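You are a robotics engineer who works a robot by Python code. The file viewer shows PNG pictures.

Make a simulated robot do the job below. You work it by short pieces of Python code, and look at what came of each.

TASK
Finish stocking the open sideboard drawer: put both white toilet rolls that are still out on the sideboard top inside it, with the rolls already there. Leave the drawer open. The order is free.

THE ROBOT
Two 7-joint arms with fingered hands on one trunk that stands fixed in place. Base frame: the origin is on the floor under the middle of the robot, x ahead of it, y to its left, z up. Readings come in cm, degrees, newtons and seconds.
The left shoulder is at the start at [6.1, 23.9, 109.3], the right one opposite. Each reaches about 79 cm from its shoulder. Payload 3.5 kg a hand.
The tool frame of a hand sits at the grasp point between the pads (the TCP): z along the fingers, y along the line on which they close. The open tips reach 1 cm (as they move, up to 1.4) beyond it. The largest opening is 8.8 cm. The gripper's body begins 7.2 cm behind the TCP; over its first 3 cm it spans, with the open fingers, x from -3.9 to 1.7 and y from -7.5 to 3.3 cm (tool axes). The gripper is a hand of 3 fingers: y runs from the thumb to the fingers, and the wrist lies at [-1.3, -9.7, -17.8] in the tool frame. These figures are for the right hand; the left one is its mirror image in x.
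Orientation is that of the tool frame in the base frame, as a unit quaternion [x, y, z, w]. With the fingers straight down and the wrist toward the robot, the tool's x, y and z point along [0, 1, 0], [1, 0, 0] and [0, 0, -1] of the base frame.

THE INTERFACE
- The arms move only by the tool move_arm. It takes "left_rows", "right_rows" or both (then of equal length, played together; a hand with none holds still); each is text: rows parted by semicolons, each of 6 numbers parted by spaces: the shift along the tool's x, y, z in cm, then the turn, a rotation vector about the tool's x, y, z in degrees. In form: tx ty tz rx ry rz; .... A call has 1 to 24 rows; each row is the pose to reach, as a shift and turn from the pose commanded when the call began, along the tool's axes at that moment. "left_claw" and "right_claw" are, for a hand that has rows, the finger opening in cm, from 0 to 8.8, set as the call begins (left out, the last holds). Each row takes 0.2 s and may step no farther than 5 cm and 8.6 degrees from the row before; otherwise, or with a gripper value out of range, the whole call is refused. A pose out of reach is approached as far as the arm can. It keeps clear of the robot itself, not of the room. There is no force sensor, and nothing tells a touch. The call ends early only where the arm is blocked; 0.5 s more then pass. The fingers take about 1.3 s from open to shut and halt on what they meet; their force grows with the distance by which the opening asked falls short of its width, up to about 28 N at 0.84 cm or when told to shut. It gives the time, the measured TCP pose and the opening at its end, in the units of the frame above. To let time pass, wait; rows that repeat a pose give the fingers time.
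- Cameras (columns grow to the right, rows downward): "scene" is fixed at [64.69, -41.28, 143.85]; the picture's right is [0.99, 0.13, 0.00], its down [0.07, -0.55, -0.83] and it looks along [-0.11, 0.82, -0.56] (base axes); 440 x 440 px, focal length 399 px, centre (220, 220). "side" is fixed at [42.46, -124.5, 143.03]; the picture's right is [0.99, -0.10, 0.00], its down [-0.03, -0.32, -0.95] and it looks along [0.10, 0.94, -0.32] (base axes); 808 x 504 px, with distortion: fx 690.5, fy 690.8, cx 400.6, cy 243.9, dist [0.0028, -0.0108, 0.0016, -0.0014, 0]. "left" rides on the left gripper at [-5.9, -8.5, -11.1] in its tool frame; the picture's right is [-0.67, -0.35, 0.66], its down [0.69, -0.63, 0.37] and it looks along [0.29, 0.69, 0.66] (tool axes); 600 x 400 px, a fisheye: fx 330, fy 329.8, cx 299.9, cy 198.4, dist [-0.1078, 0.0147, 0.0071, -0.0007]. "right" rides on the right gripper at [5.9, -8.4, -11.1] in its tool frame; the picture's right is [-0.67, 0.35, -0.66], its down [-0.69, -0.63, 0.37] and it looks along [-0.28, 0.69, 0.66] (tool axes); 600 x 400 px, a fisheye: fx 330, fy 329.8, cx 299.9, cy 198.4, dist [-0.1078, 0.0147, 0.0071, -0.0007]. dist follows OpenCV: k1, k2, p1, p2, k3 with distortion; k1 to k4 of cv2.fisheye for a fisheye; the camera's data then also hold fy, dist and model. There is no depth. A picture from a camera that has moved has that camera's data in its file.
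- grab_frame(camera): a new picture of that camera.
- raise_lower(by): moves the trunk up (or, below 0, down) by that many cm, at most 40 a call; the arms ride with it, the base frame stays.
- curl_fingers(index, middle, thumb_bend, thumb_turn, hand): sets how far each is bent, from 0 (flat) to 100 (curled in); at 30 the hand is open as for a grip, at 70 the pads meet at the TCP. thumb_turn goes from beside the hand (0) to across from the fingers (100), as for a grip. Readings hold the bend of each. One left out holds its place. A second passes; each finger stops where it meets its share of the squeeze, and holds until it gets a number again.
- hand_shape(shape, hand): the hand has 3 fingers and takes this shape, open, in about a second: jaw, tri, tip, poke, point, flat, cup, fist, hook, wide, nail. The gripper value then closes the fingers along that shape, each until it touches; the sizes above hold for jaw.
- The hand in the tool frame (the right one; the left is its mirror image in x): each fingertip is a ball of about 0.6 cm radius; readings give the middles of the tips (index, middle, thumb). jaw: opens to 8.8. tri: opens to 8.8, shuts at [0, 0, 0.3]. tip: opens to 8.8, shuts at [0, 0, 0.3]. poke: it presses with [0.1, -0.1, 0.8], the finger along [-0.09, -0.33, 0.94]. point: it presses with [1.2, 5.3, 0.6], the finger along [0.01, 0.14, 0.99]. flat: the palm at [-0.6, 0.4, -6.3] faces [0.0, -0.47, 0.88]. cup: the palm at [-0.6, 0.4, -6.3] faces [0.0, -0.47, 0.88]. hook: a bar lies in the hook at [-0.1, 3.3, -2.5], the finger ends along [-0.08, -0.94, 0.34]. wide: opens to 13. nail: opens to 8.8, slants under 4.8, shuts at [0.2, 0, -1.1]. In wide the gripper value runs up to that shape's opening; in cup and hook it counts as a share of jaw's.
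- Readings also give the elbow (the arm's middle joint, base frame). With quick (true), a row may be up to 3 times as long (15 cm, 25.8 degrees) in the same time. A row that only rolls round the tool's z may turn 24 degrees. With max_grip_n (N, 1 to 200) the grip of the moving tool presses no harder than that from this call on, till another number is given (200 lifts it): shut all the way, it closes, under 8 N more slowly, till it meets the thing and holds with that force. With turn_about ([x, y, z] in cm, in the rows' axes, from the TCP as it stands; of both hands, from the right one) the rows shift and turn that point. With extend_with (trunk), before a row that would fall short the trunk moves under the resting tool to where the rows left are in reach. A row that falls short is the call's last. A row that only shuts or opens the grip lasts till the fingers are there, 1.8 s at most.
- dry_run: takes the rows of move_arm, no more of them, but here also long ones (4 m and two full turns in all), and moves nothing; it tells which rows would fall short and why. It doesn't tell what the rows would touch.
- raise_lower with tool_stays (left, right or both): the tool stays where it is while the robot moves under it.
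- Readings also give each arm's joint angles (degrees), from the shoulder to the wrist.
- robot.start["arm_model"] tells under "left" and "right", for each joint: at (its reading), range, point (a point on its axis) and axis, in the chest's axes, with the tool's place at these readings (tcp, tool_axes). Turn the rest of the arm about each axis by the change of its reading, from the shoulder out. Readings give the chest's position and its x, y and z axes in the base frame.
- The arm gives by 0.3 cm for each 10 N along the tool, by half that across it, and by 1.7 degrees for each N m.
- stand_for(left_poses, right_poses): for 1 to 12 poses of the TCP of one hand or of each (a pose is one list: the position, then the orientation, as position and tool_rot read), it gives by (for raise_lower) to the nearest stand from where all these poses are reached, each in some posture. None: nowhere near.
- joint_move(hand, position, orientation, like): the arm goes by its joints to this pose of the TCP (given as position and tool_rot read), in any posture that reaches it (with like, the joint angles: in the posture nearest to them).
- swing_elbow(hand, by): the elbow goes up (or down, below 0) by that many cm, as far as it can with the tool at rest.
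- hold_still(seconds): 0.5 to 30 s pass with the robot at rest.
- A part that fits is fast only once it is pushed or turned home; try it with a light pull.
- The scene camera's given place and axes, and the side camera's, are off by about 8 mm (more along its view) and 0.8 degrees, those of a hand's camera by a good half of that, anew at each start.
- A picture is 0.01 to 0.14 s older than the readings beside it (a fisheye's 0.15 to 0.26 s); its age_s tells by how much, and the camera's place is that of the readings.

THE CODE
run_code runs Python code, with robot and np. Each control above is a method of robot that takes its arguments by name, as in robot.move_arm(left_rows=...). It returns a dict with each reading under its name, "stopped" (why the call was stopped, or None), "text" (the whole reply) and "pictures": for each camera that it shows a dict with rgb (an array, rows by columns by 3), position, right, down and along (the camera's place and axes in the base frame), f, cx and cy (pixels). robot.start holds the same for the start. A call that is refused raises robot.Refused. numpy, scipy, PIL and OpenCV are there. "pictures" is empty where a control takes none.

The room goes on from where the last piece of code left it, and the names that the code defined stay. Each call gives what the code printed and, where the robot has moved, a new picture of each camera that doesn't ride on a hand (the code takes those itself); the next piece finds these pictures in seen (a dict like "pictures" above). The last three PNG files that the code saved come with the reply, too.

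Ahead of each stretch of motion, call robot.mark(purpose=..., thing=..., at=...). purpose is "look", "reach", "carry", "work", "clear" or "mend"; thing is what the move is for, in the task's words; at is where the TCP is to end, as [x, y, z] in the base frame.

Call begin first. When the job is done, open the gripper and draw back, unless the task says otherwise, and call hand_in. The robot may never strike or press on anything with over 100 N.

Request:
begin()

```text
The code runs in /workdir/runs/start0.
time: 0.0
left_position: [32.93, 39.53, 110.96]
left_tool_rot: [0.707, 0.707, -0.002, 0.0]
left_gripper_width: 8.77
left_shape: jaw
left_bend: [30.0, 30.0, 30.0, 97.0]
left_fingertips: [[-0.46, 4.9, 0.22], [0.86, 5.0, 0.35], [-0.03, -5.04, 0.16]]
left_joint angles: [-32.6, 88.3, 87.1, 128.7, 136.9, -110.4, 69.2]
left_elbow: [3.15, 54.24, 113.04]
right_position: [49.41, 1.87, 112.66]
right_tool_rot: [0.706, 0.708, -0.001, 0.0]
right_gripper_width: 8.74
right_shape: jaw
right_bend: [30.0, 30.0, 30.0, 97.0]
right_fingertips: [[0.51, 4.88, 0.15], [-0.92, 5.0, 0.36], [0.01, -5.04, 0.07]]
right_joint angles: [140.6, 44.2, -91.4, 98.3, -114.0, 93.4, -124.1]
right_elbow: [31.7, -27.22, 131.65]
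trunk travel left (down, up): [-17.5, 28.0]
chest position: [3.43, 0.1, 109.46]
chest axes: [[0.9782, 0.0001, -0.2074], [-0.0004, 1.0, -0.0015], [0.2074, 0.0016, 0.9782]]
at 0 s; pictures: scene, side
```

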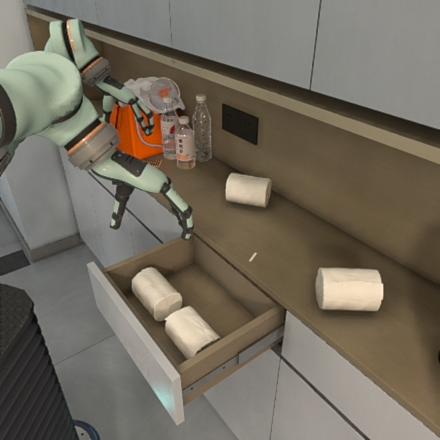

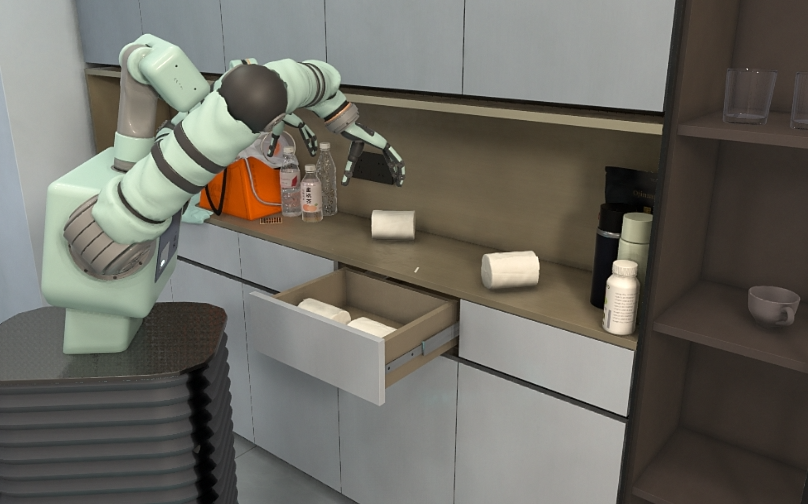

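```python
from PIL import Image
import cv2, json
print(robot.start.keys())
for k,v in robot.start['pictures'].items():
    print(k,{a:b for a,b in v.items() if a!='rgb'})
print(robot.start['arm_model'])
P={}
for c in ['scene','side','left','right']:
    r=robot.grab_frame(camera=c)
    P[c]=r['pictures'][c]
    print(c,{a:b for a,b in P[c].items() if a!='rgb'})
Image.fromarray(P['scene']['rgb']).resize((1320,1320),Image.LANCZOS).save('scene.png')
Image.fromarray(P['left']['rgb']).resize((1200,800),Image.LANCZOS).save('left.png')
Image.fromarray(P['right']['rgb']).resize((1200,800),Image.LANCZOS).save('right.png')
```

```text
dict_keys(['stopped', 'text', 'time', 'left_position', 'left_tool_rot', 'left_gripper_width', 'left_shape', 'left_bend', 'left_fingertips', 'left_joint angles', 'left_elbow', 'right_position', 'right_tool_rot', 'right_gripper_width', 'right_shape', 'right_bend', 'right_fingertips', 'right_joint angles', 'right_elbow', 'trunk travel left (down, up)', 'chest position', 'chest axes', 'pictures', 'arm_model'])
scene {'position': array([ 64.69, -41.28, 143.85]), 'right': array([0.9915, 0.1303, 0.    ]), 'down': array([ 0.0729, -0.5549, -0.8287]), 'along': array([-0.108 ,  0.8216, -0.5597]), 'f': 399.2, 'cx': 220.0, 'cy': 220.0, 'age_s': 0.088}
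right {'position': array([ 41.04,   7.73, 123.7 ]), 'right': array([ 0.3503, -0.6678,  0.6567]), 'down': array([-0.6281, -0.6877, -0.3642]), 'along': array([ 0.6948, -0.2848, -0.6603]), 'f': 330.0, 'cx': 299.9, 'cy': 198.4, 'fy': 329.8, 'dist': array([-0.1078,  0.0147,  0.0071, -0.0007]), 'model': 'fisheye', 'age_s': 0.241}
left {'position': array([ 24.3 ,  33.46, 122.17]), 'right': array([-0.3498, -0.6704, -0.6544]), 'down': array([-0.6305,  0.6851, -0.3648]), 'along': array([ 0.6929,  0.285 , -0.6623]), 'f': 330.0, 'cx': 299.9, 'cy': 198.4, 'fy': 329.8, 'dist': array([-0.1078,  0.0147,  0.0071, -0.0007]), 'model': 'fisheye', 'age_s': 0.235}
side {'position': array([  42.46, -124.5 ,  143.03]), 'right': array([ 0.9949, -0.1007,  0.    ]), 'down': array([-0.0319, -0.3156, -0.9484]), 'along': array([ 0.0955,  0.9435, -0.3172]), 'f': 690.5, 'cx': 400.6, 'cy': 243.9, 'fy': 690.8, 'dist': array([ 0.0028, -0.0108,  0.0016, -0.0014,  0.    ]), 'model': 'radial', 'age_s': 0.098}
{'left': {'at': [-32.56, 88.27, 87.06, 128.7, 136.89, -110.43, 69.19], 'range': [[-66.0, 170.0], [-23.0, 147.0], [-147.0, 147.0], [2.0, 144.0], [-164.0, 164.0], [-164.0, 164.0], [-172.0, 172.0]], 'point': [[3.69, 17.13, 0.1], [2.61, 23.78, 0.41], [1.03, 32.67, 0.58], [-1.07, 53.66, 3.4], [4.46, 50.97, 10.77], [14.92, 40.24, 23.15], [19.07, 40.24, 19.54]], 'axis': [[0.0011, -0.9549, -0.297], [0.8441, 0.1601, -0.5117], [0.1749, -0.9844, -0.0195], [0.817, 0.1561, -0.5551], [-0.5382, 0.5521, -0.6368], [-0.9082, -0.3072, -0.2842], [-0.7553, -0.0014, 0.6554]], 'slides': [False, False, False, False, False, False, False], 'tcp': [28.11, 39.0, 7.78], 'tool_axes': [[-0.0001, 1.0, 0.0019], [0.978, -0.0003, 0.2088], [0.2088, 0.0019, -0.978]]}, 'right': {'at': [140.64, 44.21, -91.36, 98.27, -114.04, 93.4, -124.05],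 'range': [[-66.0, 170.0], [-23.0, 147.0], [-147.0, 147.0], [2.0, 144.0], [-164.0, 164.0], [-164.0, 164.0], [-172.0, 172.0]], 'point': [[3.7, -17.47, 0.05], [4.96, -23.17, 3.42], [10.04, -25.26, 10.58], [22.79, -27.4, 27.48], [26.56, -18.76, 29.27], [30.87, 0.17, 28.21], [35.02, 0.18, 24.61]], 'axis': [[-0.0005, -0.9558, 0.2941], [0.7748, -0.1863, -0.6042], [0.563, -0.2316, 0.7934], [-0.7677, 0.209, 0.6058], [0.2219, 0.9736, -0.0546], [-0.0936, 0.4864, -0.8687], [0.755, 0.0024, -0.6558]], 'slides': [False, False, False, False, False, False, False], 'tcp': [44.05, 1.48, 12.84], 'tool_axes': [[-0.0015, 1.0, 0.0019], [0.9781, 0.0011, 0.2083], [0.2083, 0.0022, -0.9781]]}}
scene {'position': array([ 64.69, -41.28, 143.85]), 'right': array([0.9915, 0.1303, 0.    ]), 'down': array([ 0.0729, -0.5549, -0.8287]), 'along': array([-0.108 ,  0.8216, -0.5597]), 'f': 399.2, 'cx': 220.0, 'cy': 220.0, 'age_s': 0.088}
side {'position': array([  42.46, -124.5 ,  143.03]), 'right': array([ 0.9949, -0.1007,  0.    ]), 'down': array([-0.0319, -0.3156, -0.9484]), 'along': array([ 0.0955,  0.9435, -0.3172]), 'f': 690.5, 'cx': 400.6, 'cy': 243.9, 'fy': 690.8, 'dist': array([ 0.0028, -0.0108,  0.0016, -0.0014,  0.    ]), 'model': 'radial', 'age_s': 0.098}
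left {'position': array([ 24.3 ,  33.46, 122.17]), 'right': array([-0.3498, -0.6704, -0.6544]), 'down': array([-0.6305,  0.6851, -0.3648]), 'along': array([ 0.6929,  0.285 , -0.6623]), 'f': 330.0, 'cx': 299.9, 'cy': 198.4, 'fy': 329.8, 'dist': array([-0.1078,  0.0147,  0.0071, -0.0007]), 'model': 'fisheye', 'age_s': 0.235}
right {'position': array([ 41.04,   7.73, 123.7 ]), 'right': array([ 0.3503, -0.6678,  0.6567]), 'down': array([-0.6281, -0.6877, -0.3642]), 'along': array([ 0.6948, -0.2848, -0.6603]), 'f': 330.0, 'cx': 299.9, 'cy': 198.4, 'fy': 329.8, 'dist': array([-0.1078,  0.0147,  0.0071, -0.0007]), 'model': 'fisheye', 'age_s': 0.241}
at 0 s; pictures: scene.png, left.png, right.png
```

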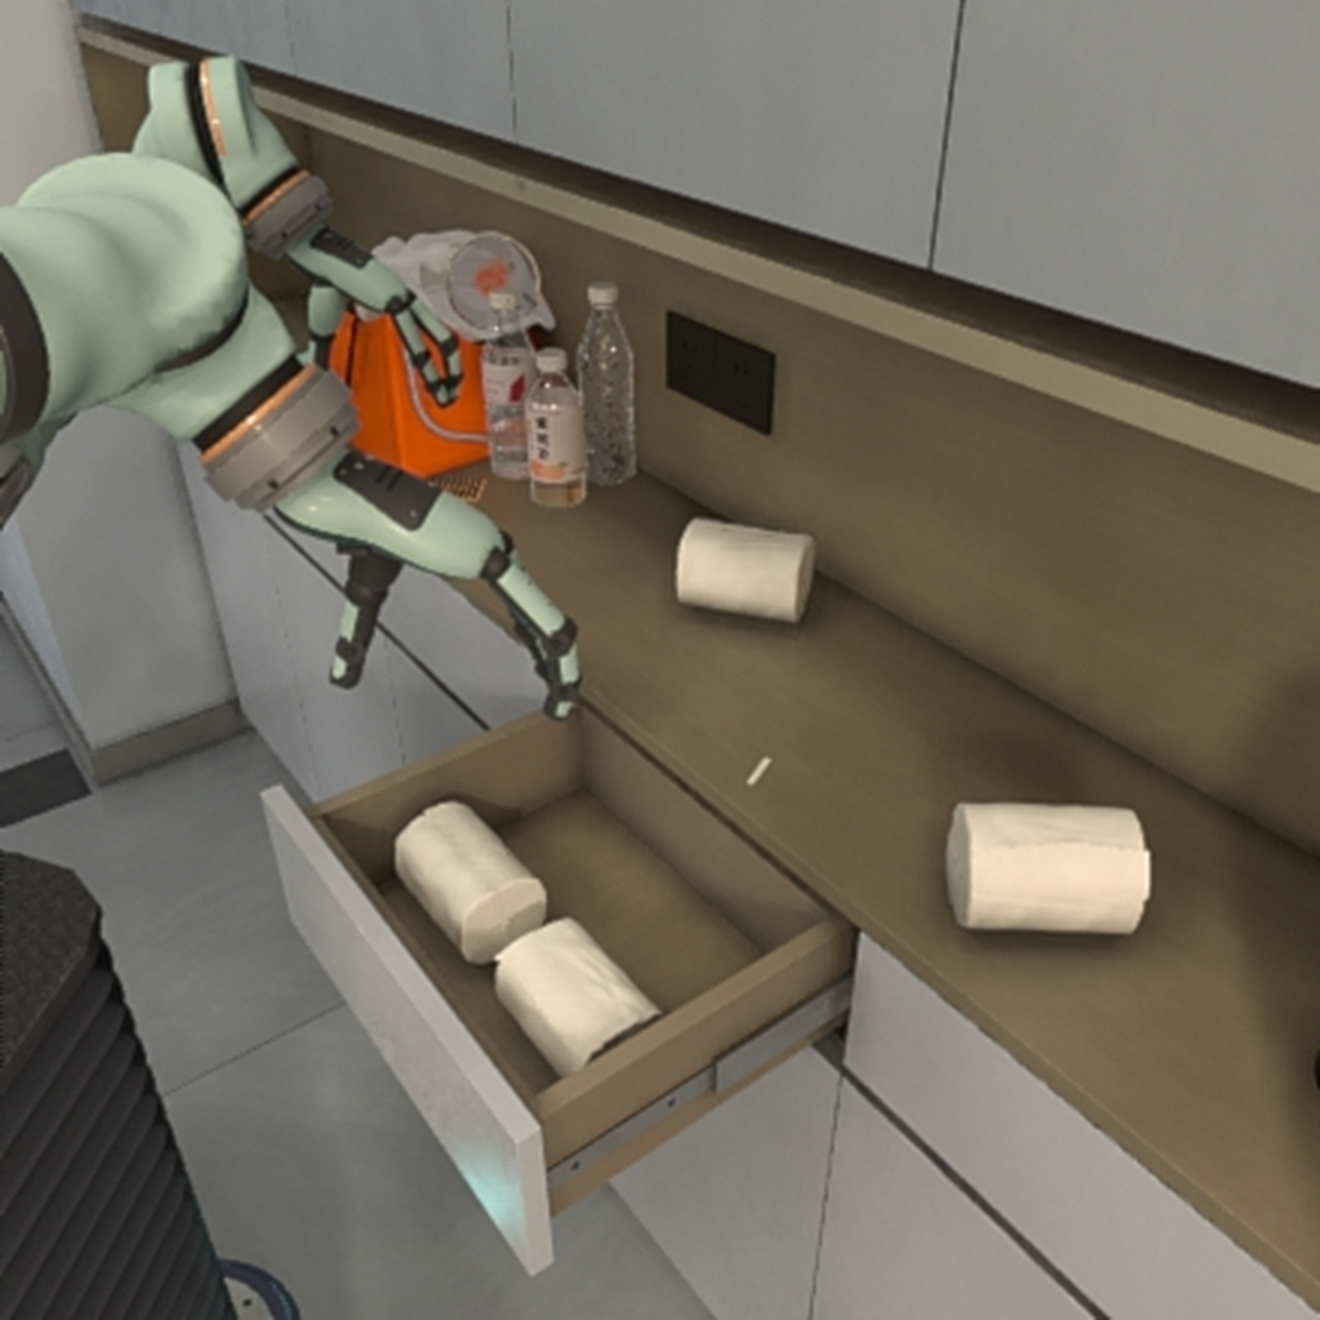

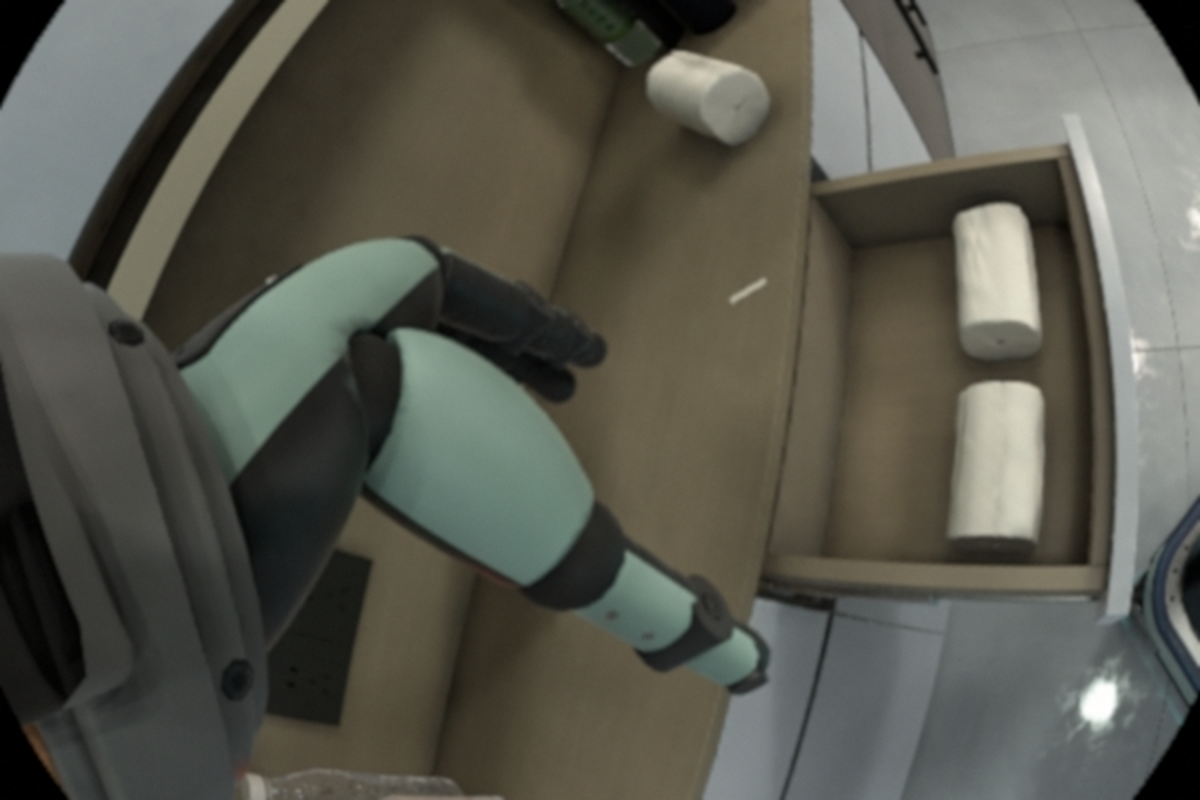

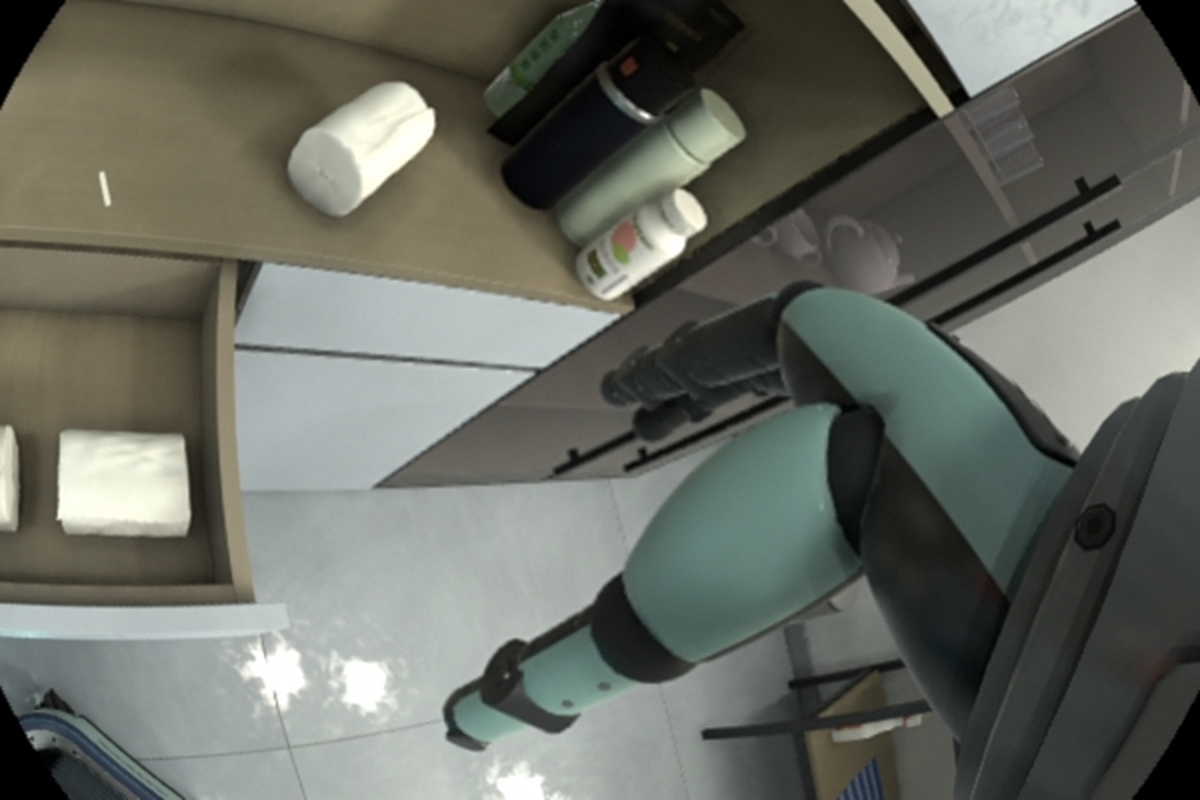

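```python
from scipy.spatial.transform import Rotation as Rot
from PIL import ImageDraw
def ray(p,u,v):
    fx=p['f']; fy=p.get('fy',fx)
    K=np.array([[fx,0,p['cx']],[0,fy,p['cy']],[0,0,1.]])
    pt=np.array([[[u,v]]],float)
    if p.get('model')=='fisheye':
        n=cv2.fisheye.undistortPoints(pt,K,np.array(p['dist'],float))[0,0]
    elif 'dist' in p:
        n=cv2.undistortPoints(pt,K,np.array(p['dist'],float))[0,0]
    else: n=[(u-p['cx'])/fx,(v-p['cy'])/fy]
    d=n[0]*np.array(p['right'])+n[1]*np.array(p['down'])+np.array(p['along'])
    return np.array(p['position'],float),d/np.linalg.norm(d)
def proj(p,X):
    X=np.atleast_2d(np.array(X,float))-p['position']
    C=np.stack([X@p['right'],X@p['down'],X@p['along']],1)
    fx=p['f']; fy=p.get('fy',fx)
    if p.get('model')=='fisheye':
        r=np.hypot(C[:,0],C[:,1]); th=np.arctan2(r,C[:,2]); k=p['dist']
        td=th*(1+k[0]*th**2+k[1]*th**4+k[2]*th**6+k[3]*th**8)
        n=C[:,:2]/np.maximum(r,1e-9)[:,None]*td[:,None]
    else:
        n=C[:,:2]/C[:,2:3]
        if 'dist' in p:
            k1,k2,p1,p2,k3=p['dist']; x,y=n.T; r2=x*x+y*y; s=1+k1*r2+k2*r2**2+k3*r2**3
            n=np.stack([x*s+2*p1*x*y+p2*(r2+2*x*x),y*s+p1*(r2+2*y*y)+2*p2*x*y],1)
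    return np.stack([p['cx']+fx*n[:,0],p['cy']+fy*n[:,1]],1)
def tri(obs):
    A=np.zeros((3,3));b=np.zeros(3);R=[]
    for p,u,v in obs:
        o,d=ray(p,u,v);M=np.eye(3)-np.outer(d,d);A+=M;b+=M@o;R.append((o,M))
    X=np.linalg.solve(A,b)
    return X.round(2),[round(float(np.linalg.norm(M@(X-o))),2) for o,M in R]
def onz(p,u,v,z):
    o,d=ray(p,u,v);return (o+d*(z-o[2])/d[2])
def crop(p,box,s,name,pts=None,step=20,lines=None):
    x0,y0,x1,y1=box
    im=Image.fromarray(p['rgb']).crop(box).resize(((x1-x0)*s,(y1-y0)*s),Image.BICUBIC)
    d=ImageDraw.Draw(im)
    for x in range((x0//step+1)*step,x1,step):
        X=(x-x0+.5)*s; d.line([X,0,X,8],fill='red'); d.text((X+2,8),str(x),fill='red')
        for y in range((y0//step+1)*step,y1,step):
            Y=(y-y0+.5)*s; d.ellipse([X-1,Y-1,X+1,Y+1],fill='red')
    for y in range((y0//step+1)*step,y1,step):
        Y=(y-y0+.5)*s; d.line([0,Y,8,Y],fill='red'); d.text((10,Y-5),str(y),fill='red')
    if pts is not None:
        for u,v in proj(p,pts):
            X=(u-x0+.5)*s;Y=(v-y0+.5)*s; d.ellipse([X-1.5,Y-1.5,X+1.5,Y+1.5],fill='blue')
    im.save(name)
crop(P['side'],(230,180,650,420),4,'a.png')
crop(P['left'],(300,0,600,330),4,'b.png')
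crop(P['right'],(0,0,330,330),4,'c.png')
```

```text
at 0 s; pictures: a.png, b.png, c.png
```

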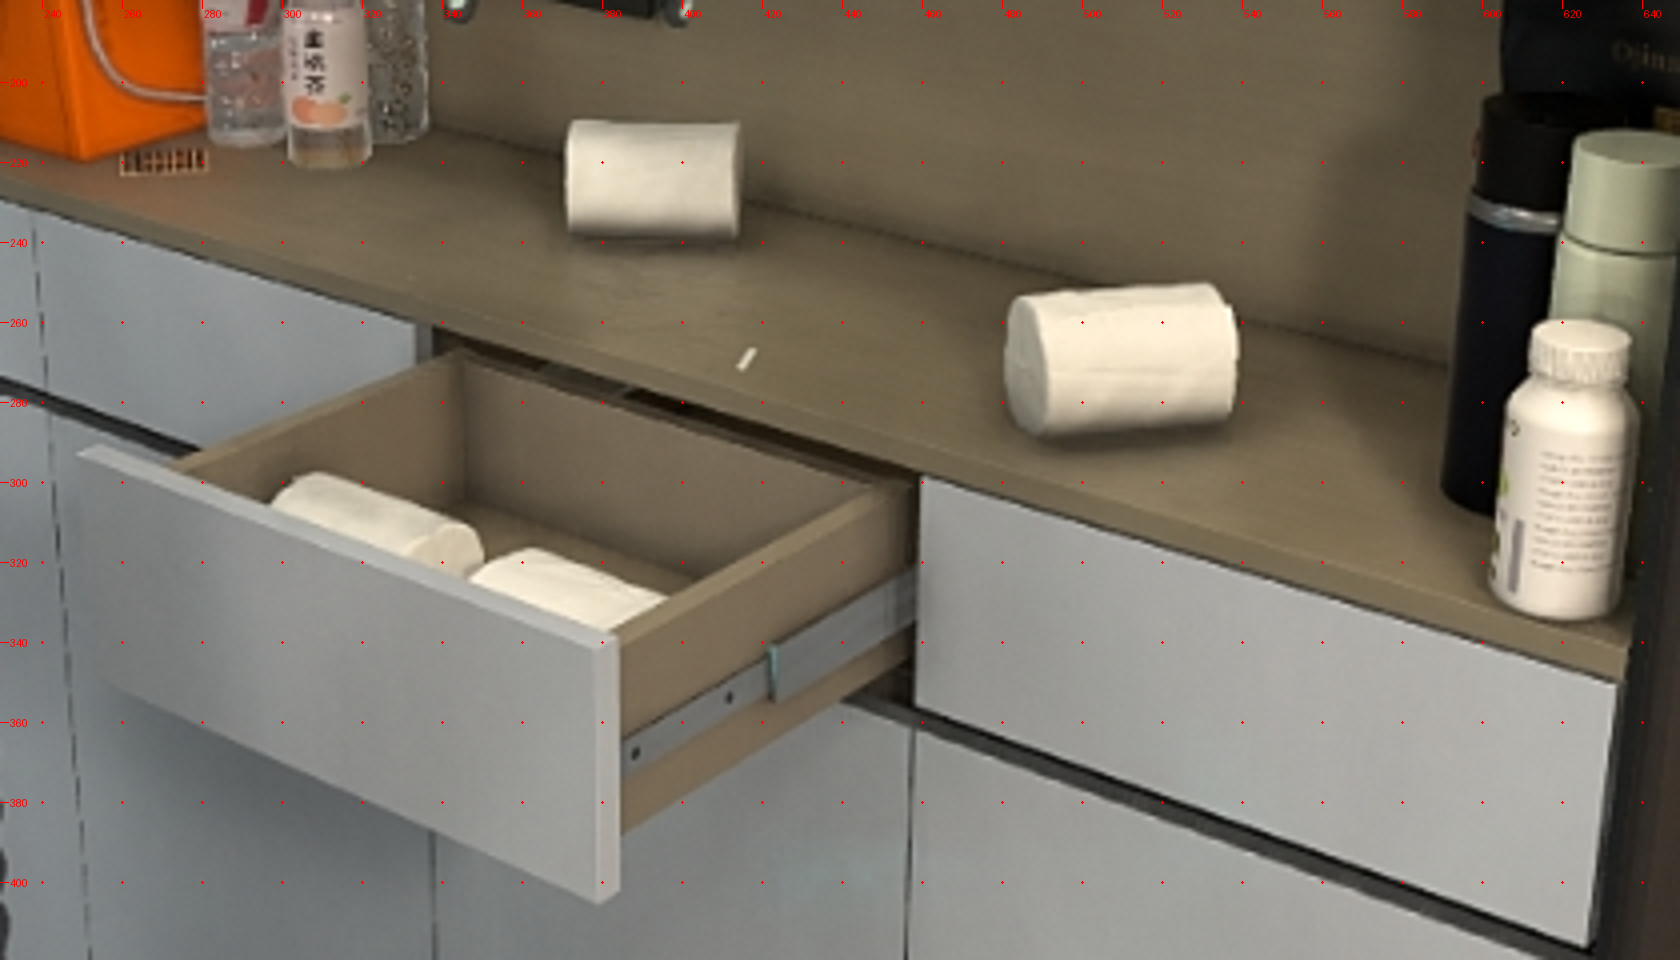

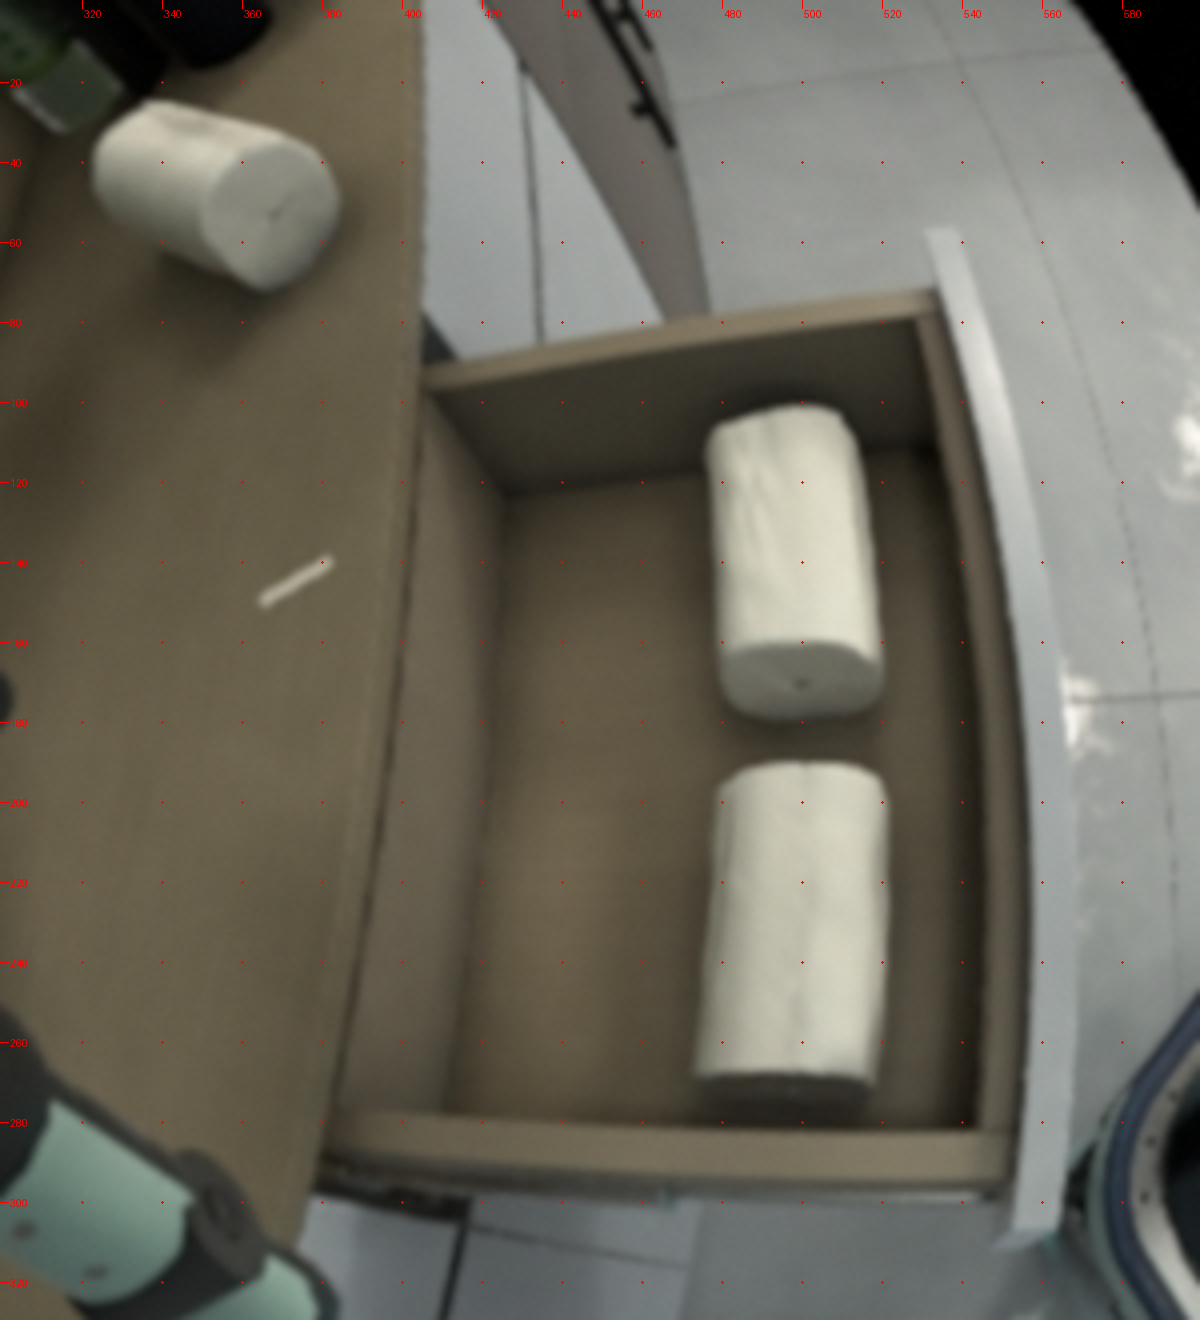

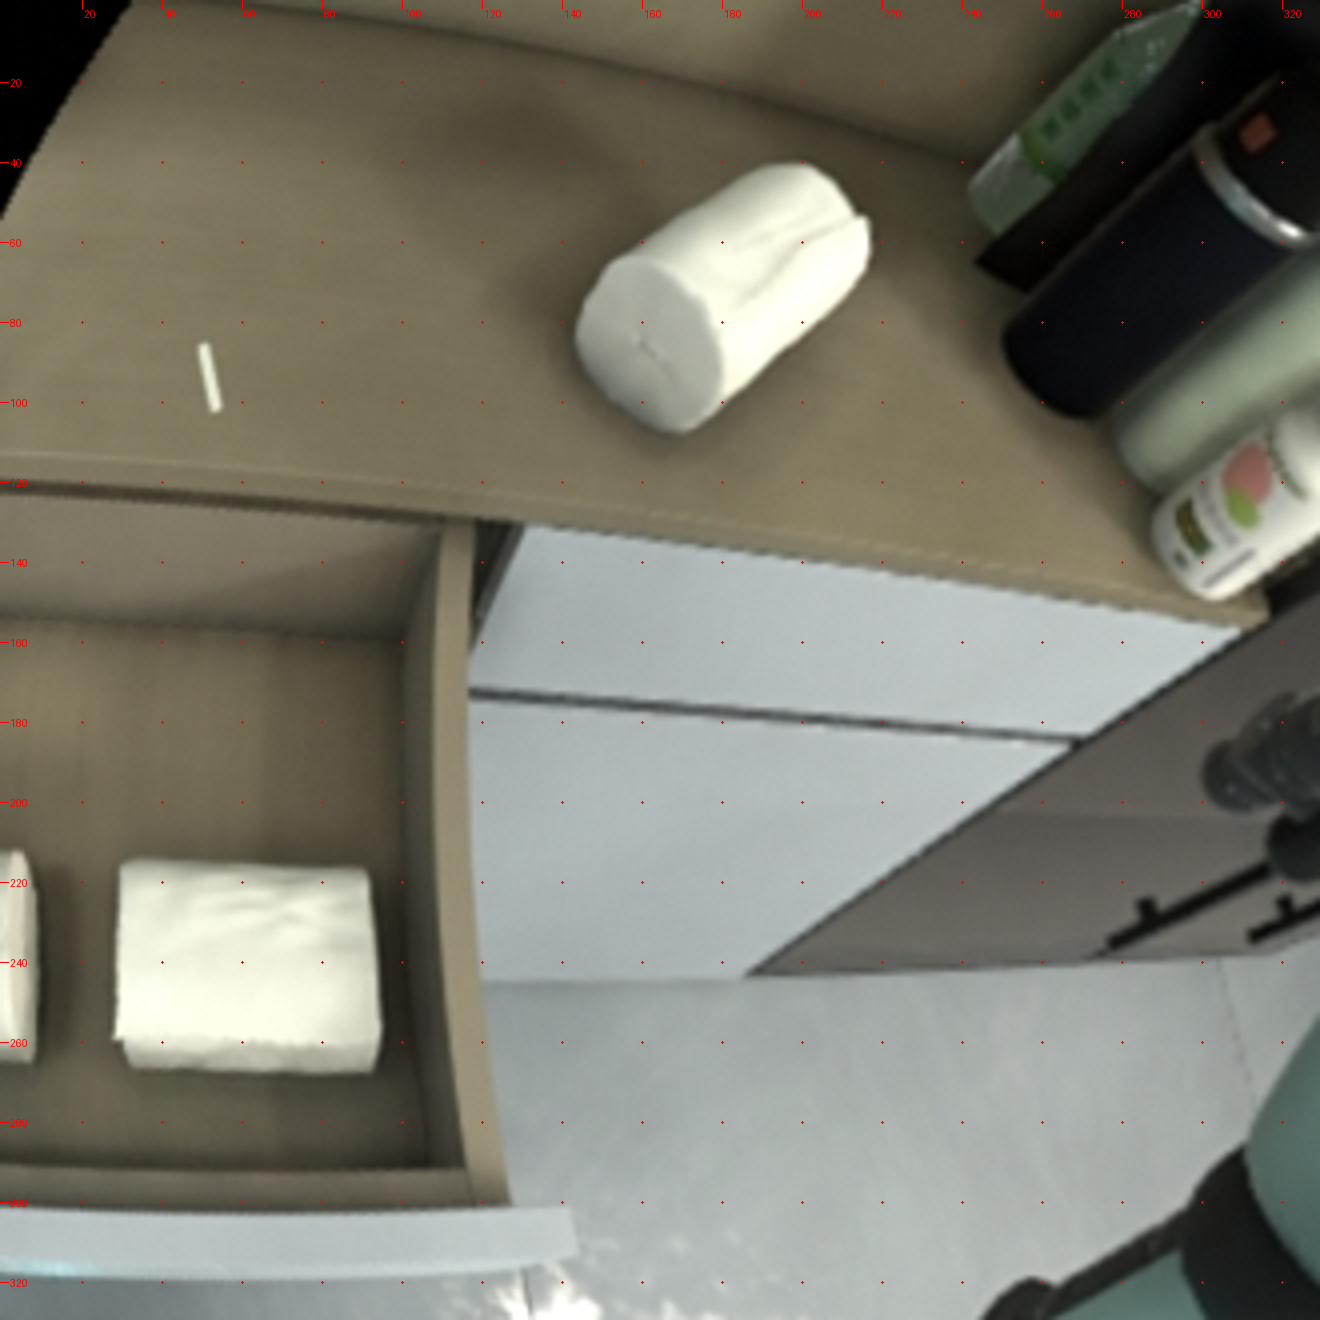

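```python
crop(P['scene'],(70,210,310,440),6,'a.png')
crop(P['scene'],(200,140,420,340),6,'b.png')
S,D,L,Rr=P['scene'],P['side'],P['left'],P['right']
print('tape far',tri([(S,256,252.8),(D,417.6,266.6),(L,364.5,149.8),(Rr,50.2,85.3)]))
print('tape near',tri([(S,249.8,260.8),(D,414.3,271.5),(L,382.2,139.5),(Rr,53.3,101.8)]))
print('roll B end',tri([(S,319.5,285),(D,484.5,269),(L,368,53),(Rr,161,85.5)]))
```

```text
tape far (array([62.88, 36.05, 82.43]), [0.6, 0.49, 0.1, 0.79])
tape near (array([61.6 , 32.68, 82.48]), [0.57, 0.46, 0.12, 0.81])
roll B end (array([76.6 , 21.83, 86.45]), [0.56, 0.62, 0.21, 0.82])
at 0 s; pictures: a.png, b.png
```

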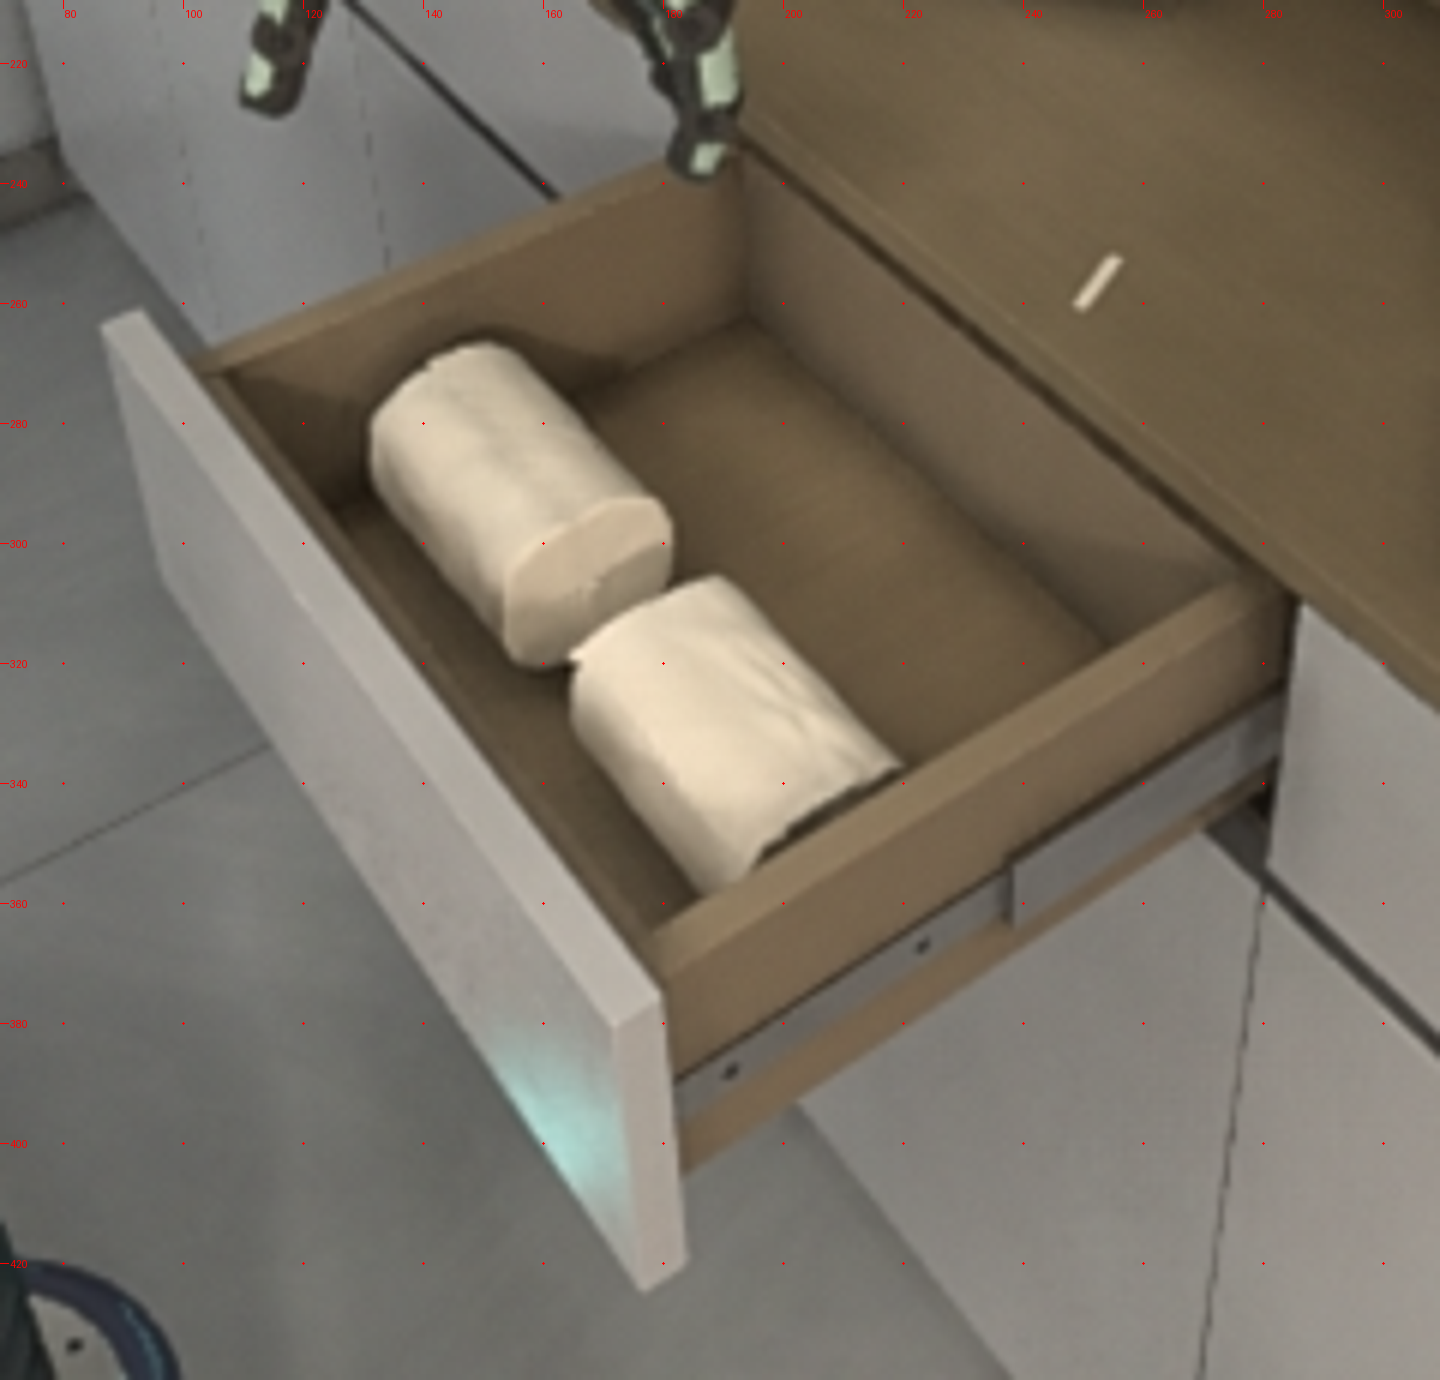

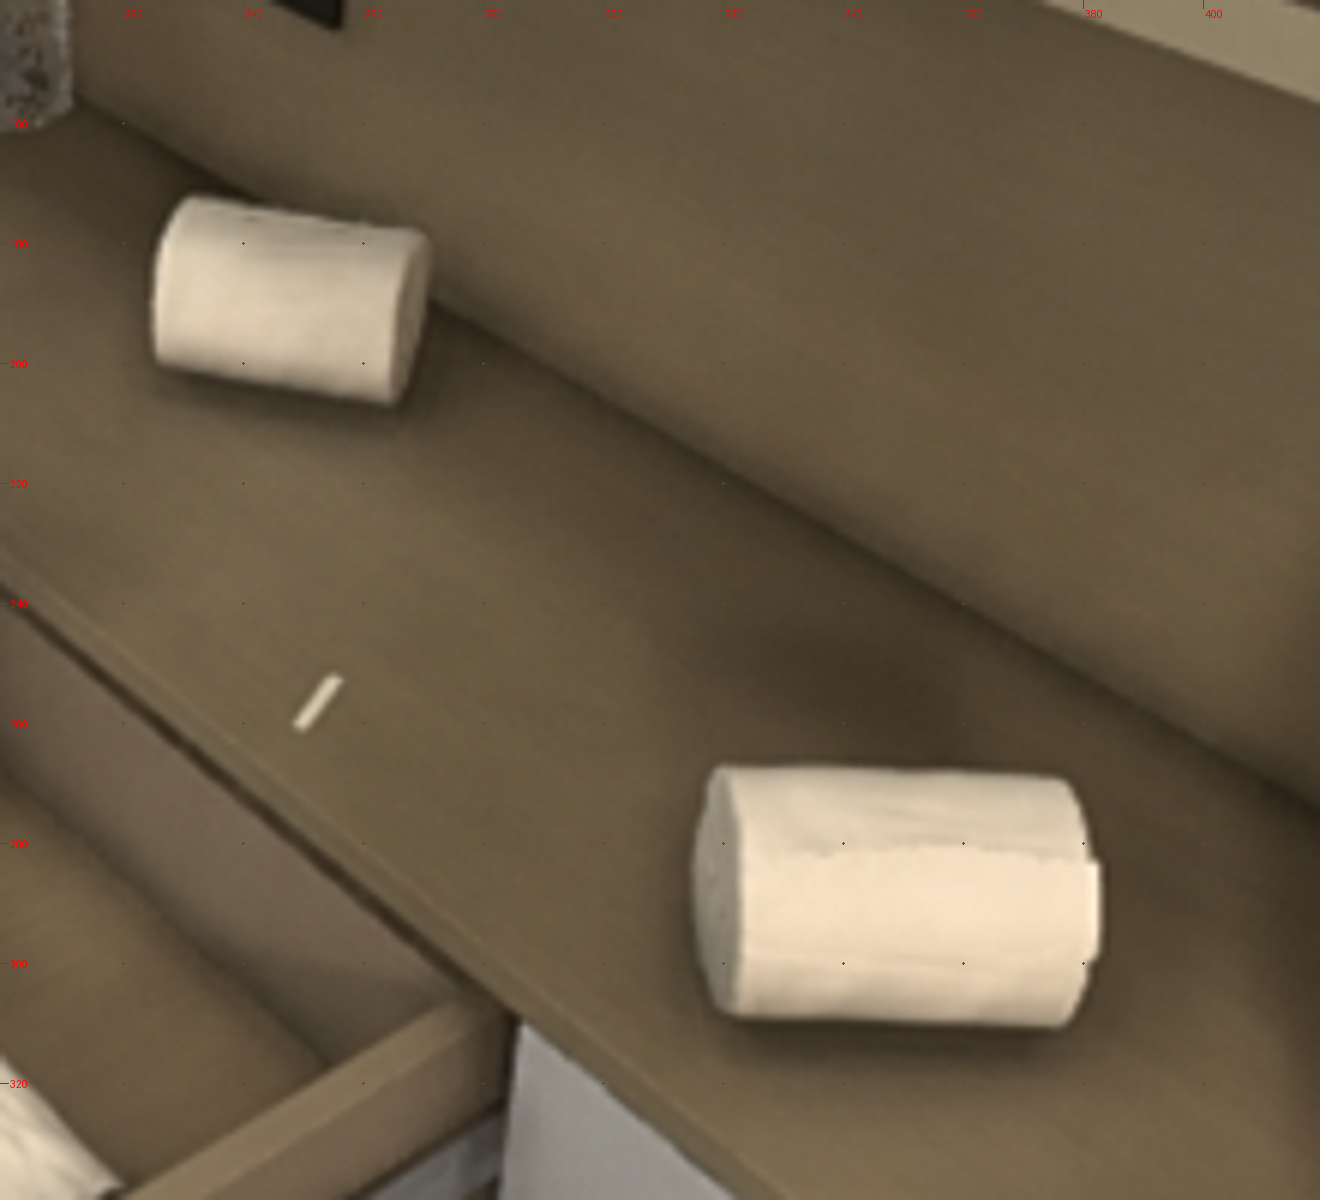

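```python
from scipy.optimize import least_squares
obs={
'tapef':{'scene':(256,252.8),'side':(417.6,266.6),'left':(364.5,149.8),'right':(50.2,85.3)},
'tapen':{'scene':(249.4,260.5),'side':(414.3,271.5),'left':(382.2,139.5),'right':(53.3,101.8)},
'pol':{'scene':(86.2,263.7),'side':(249,292.8),'left':(564.5,306.5)},
'pil':{'scene':(92.7,261),'side':(255,290.8),'left':(552.8,307)},
'por':{'scene':(172,380.3),'side':(379,341.5),'left':(537.8,56.3),'right':(144,313.3)},
'pir':{'scene':(179.5,375.3),'side':(384,338.8),'left':(530.8,56.8),'right':(142.5,301.5)},
'pbr':{'scene':(176.7,425),'side':(379.8,405.8)},
'fbl':{'scene':(194.2,262.2),'side':(346,305.3)},
's1':{'scene':(191.3,388),'side':(388.3,367.8)},
's2':{'scene':(223.3,367),'side':(411.8,353.8)},
'tfr':{'scene':(177,366.2),'left':(528.8,78.5),'right':(116,291.5)},
'tfl':{'scene':(106.5,271.8),'left':(544,282.3)},
'nd':{'scene':(286.5,310),'side':(460,298.8),'right':(131,130.5)},
'fbr':{'left':(425.8,123),'right':(100,159.5)},
'Bend':{'scene':(319,285.5),'side':(484.5,269),'left':(368,53),'right':(161,85.5)},
'r2end':{'scene':(169,306),},
}
obs.pop('r2end')
def tips(r,h):
    R=Rot.from_quat(r[h+'_tool_rot']).as_matrix()
    return np.array(r[h+'_position'])+np.array(r[h+'_fingertips'])@R.T
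T=np.vstack([tips(robot.start,'left'),tips(robot.start,'right')])
crop(P['scene'],(80,90,220,250),8,'a.png',pts=T)
crop(P['side'],(280,110,420,200),10,'b.png',pts=T)
cams=['scene','side','left','right']
def adj(p,d):
    q=dict(p);R=Rot.from_rotvec(np.radians(d[3:])).as_matrix()
    q['position']=p['position']+d[:3]
    for k in ['right','down','along']: q[k]=R@p[k]
    return q
names=list(obs)
X0=np.array([tri([(P[c],*uv) for c,uv in obs[n].items()])[0] for n in names])
sig={'scene':[.6]*3+[.5]*3,'side':[.6]*3+[.5]*3,'left':[.3]*3+[.3]*3,'right':[.3]*3+[.3]*3}
fixed=[]
def res(x):
    r=[];C={}
    for i,c in enumerate(cams):
        C[c]=adj(P[c],x[6*i:6*i+6]); r+=list(x[6*i:6*i+6]/sig[c])
    X=x[24:].reshape(-1,3)
    for n,Xi in zip(names,X):
        for c,uv in obs[n].items(): r+=list((proj(C[c],Xi)[0]-uv)/0.6)
    for c,Xi,uv in fixed: r+=list((proj(C[c],Xi)[0]-uv)/1.0)
    return np.array(r)
sol=least_squares(res,np.r_[np.zeros(24),X0.ravel()],loss='soft_l1')
print(sol.x[:24].reshape(4,6).round(2),np.abs(sol.fun[24:]).max())
for n,X in zip(names,sol.x[24:].reshape(-1,3)): print(n,X.round(2))
```

```text
[[ 0.29  0.2  -0.46  0.02  0.05  0.61]
 [-0.17  0.11 -0.06 -0.24  0.26 -0.07]
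 [-0.32  0.11 -0.04  0.07  0.07 -0.15]
 [ 0.26 -0.21  0.17 -0.07 -0.29 -0.03]] 2.182180065791215
tapef [62.82 36.02 82.04]
tapen [61.5  32.62 82.13]
pol [21.97 28.37 80.09]
pil [23.2  29.65 80.03]
por [50.41  0.24 79.97]
pir [51.56  1.33 80.02]
pbr [50.39  0.23 65.25]
fbl [44.76 47.12 67.58]
s1 [52.65  4.63 71.5 ]
s2 [58.3 10.3 71.5]
tfr [50.38  4.85 77.92]
tfl [26.84 28.5  77.94]
nd [70.62 20.14 79.84]
fbr [68.21 22.9  68.85]
Bend [76.48 21.64 86.2 ]
at 0 s; pictures: a.png, b.png
```

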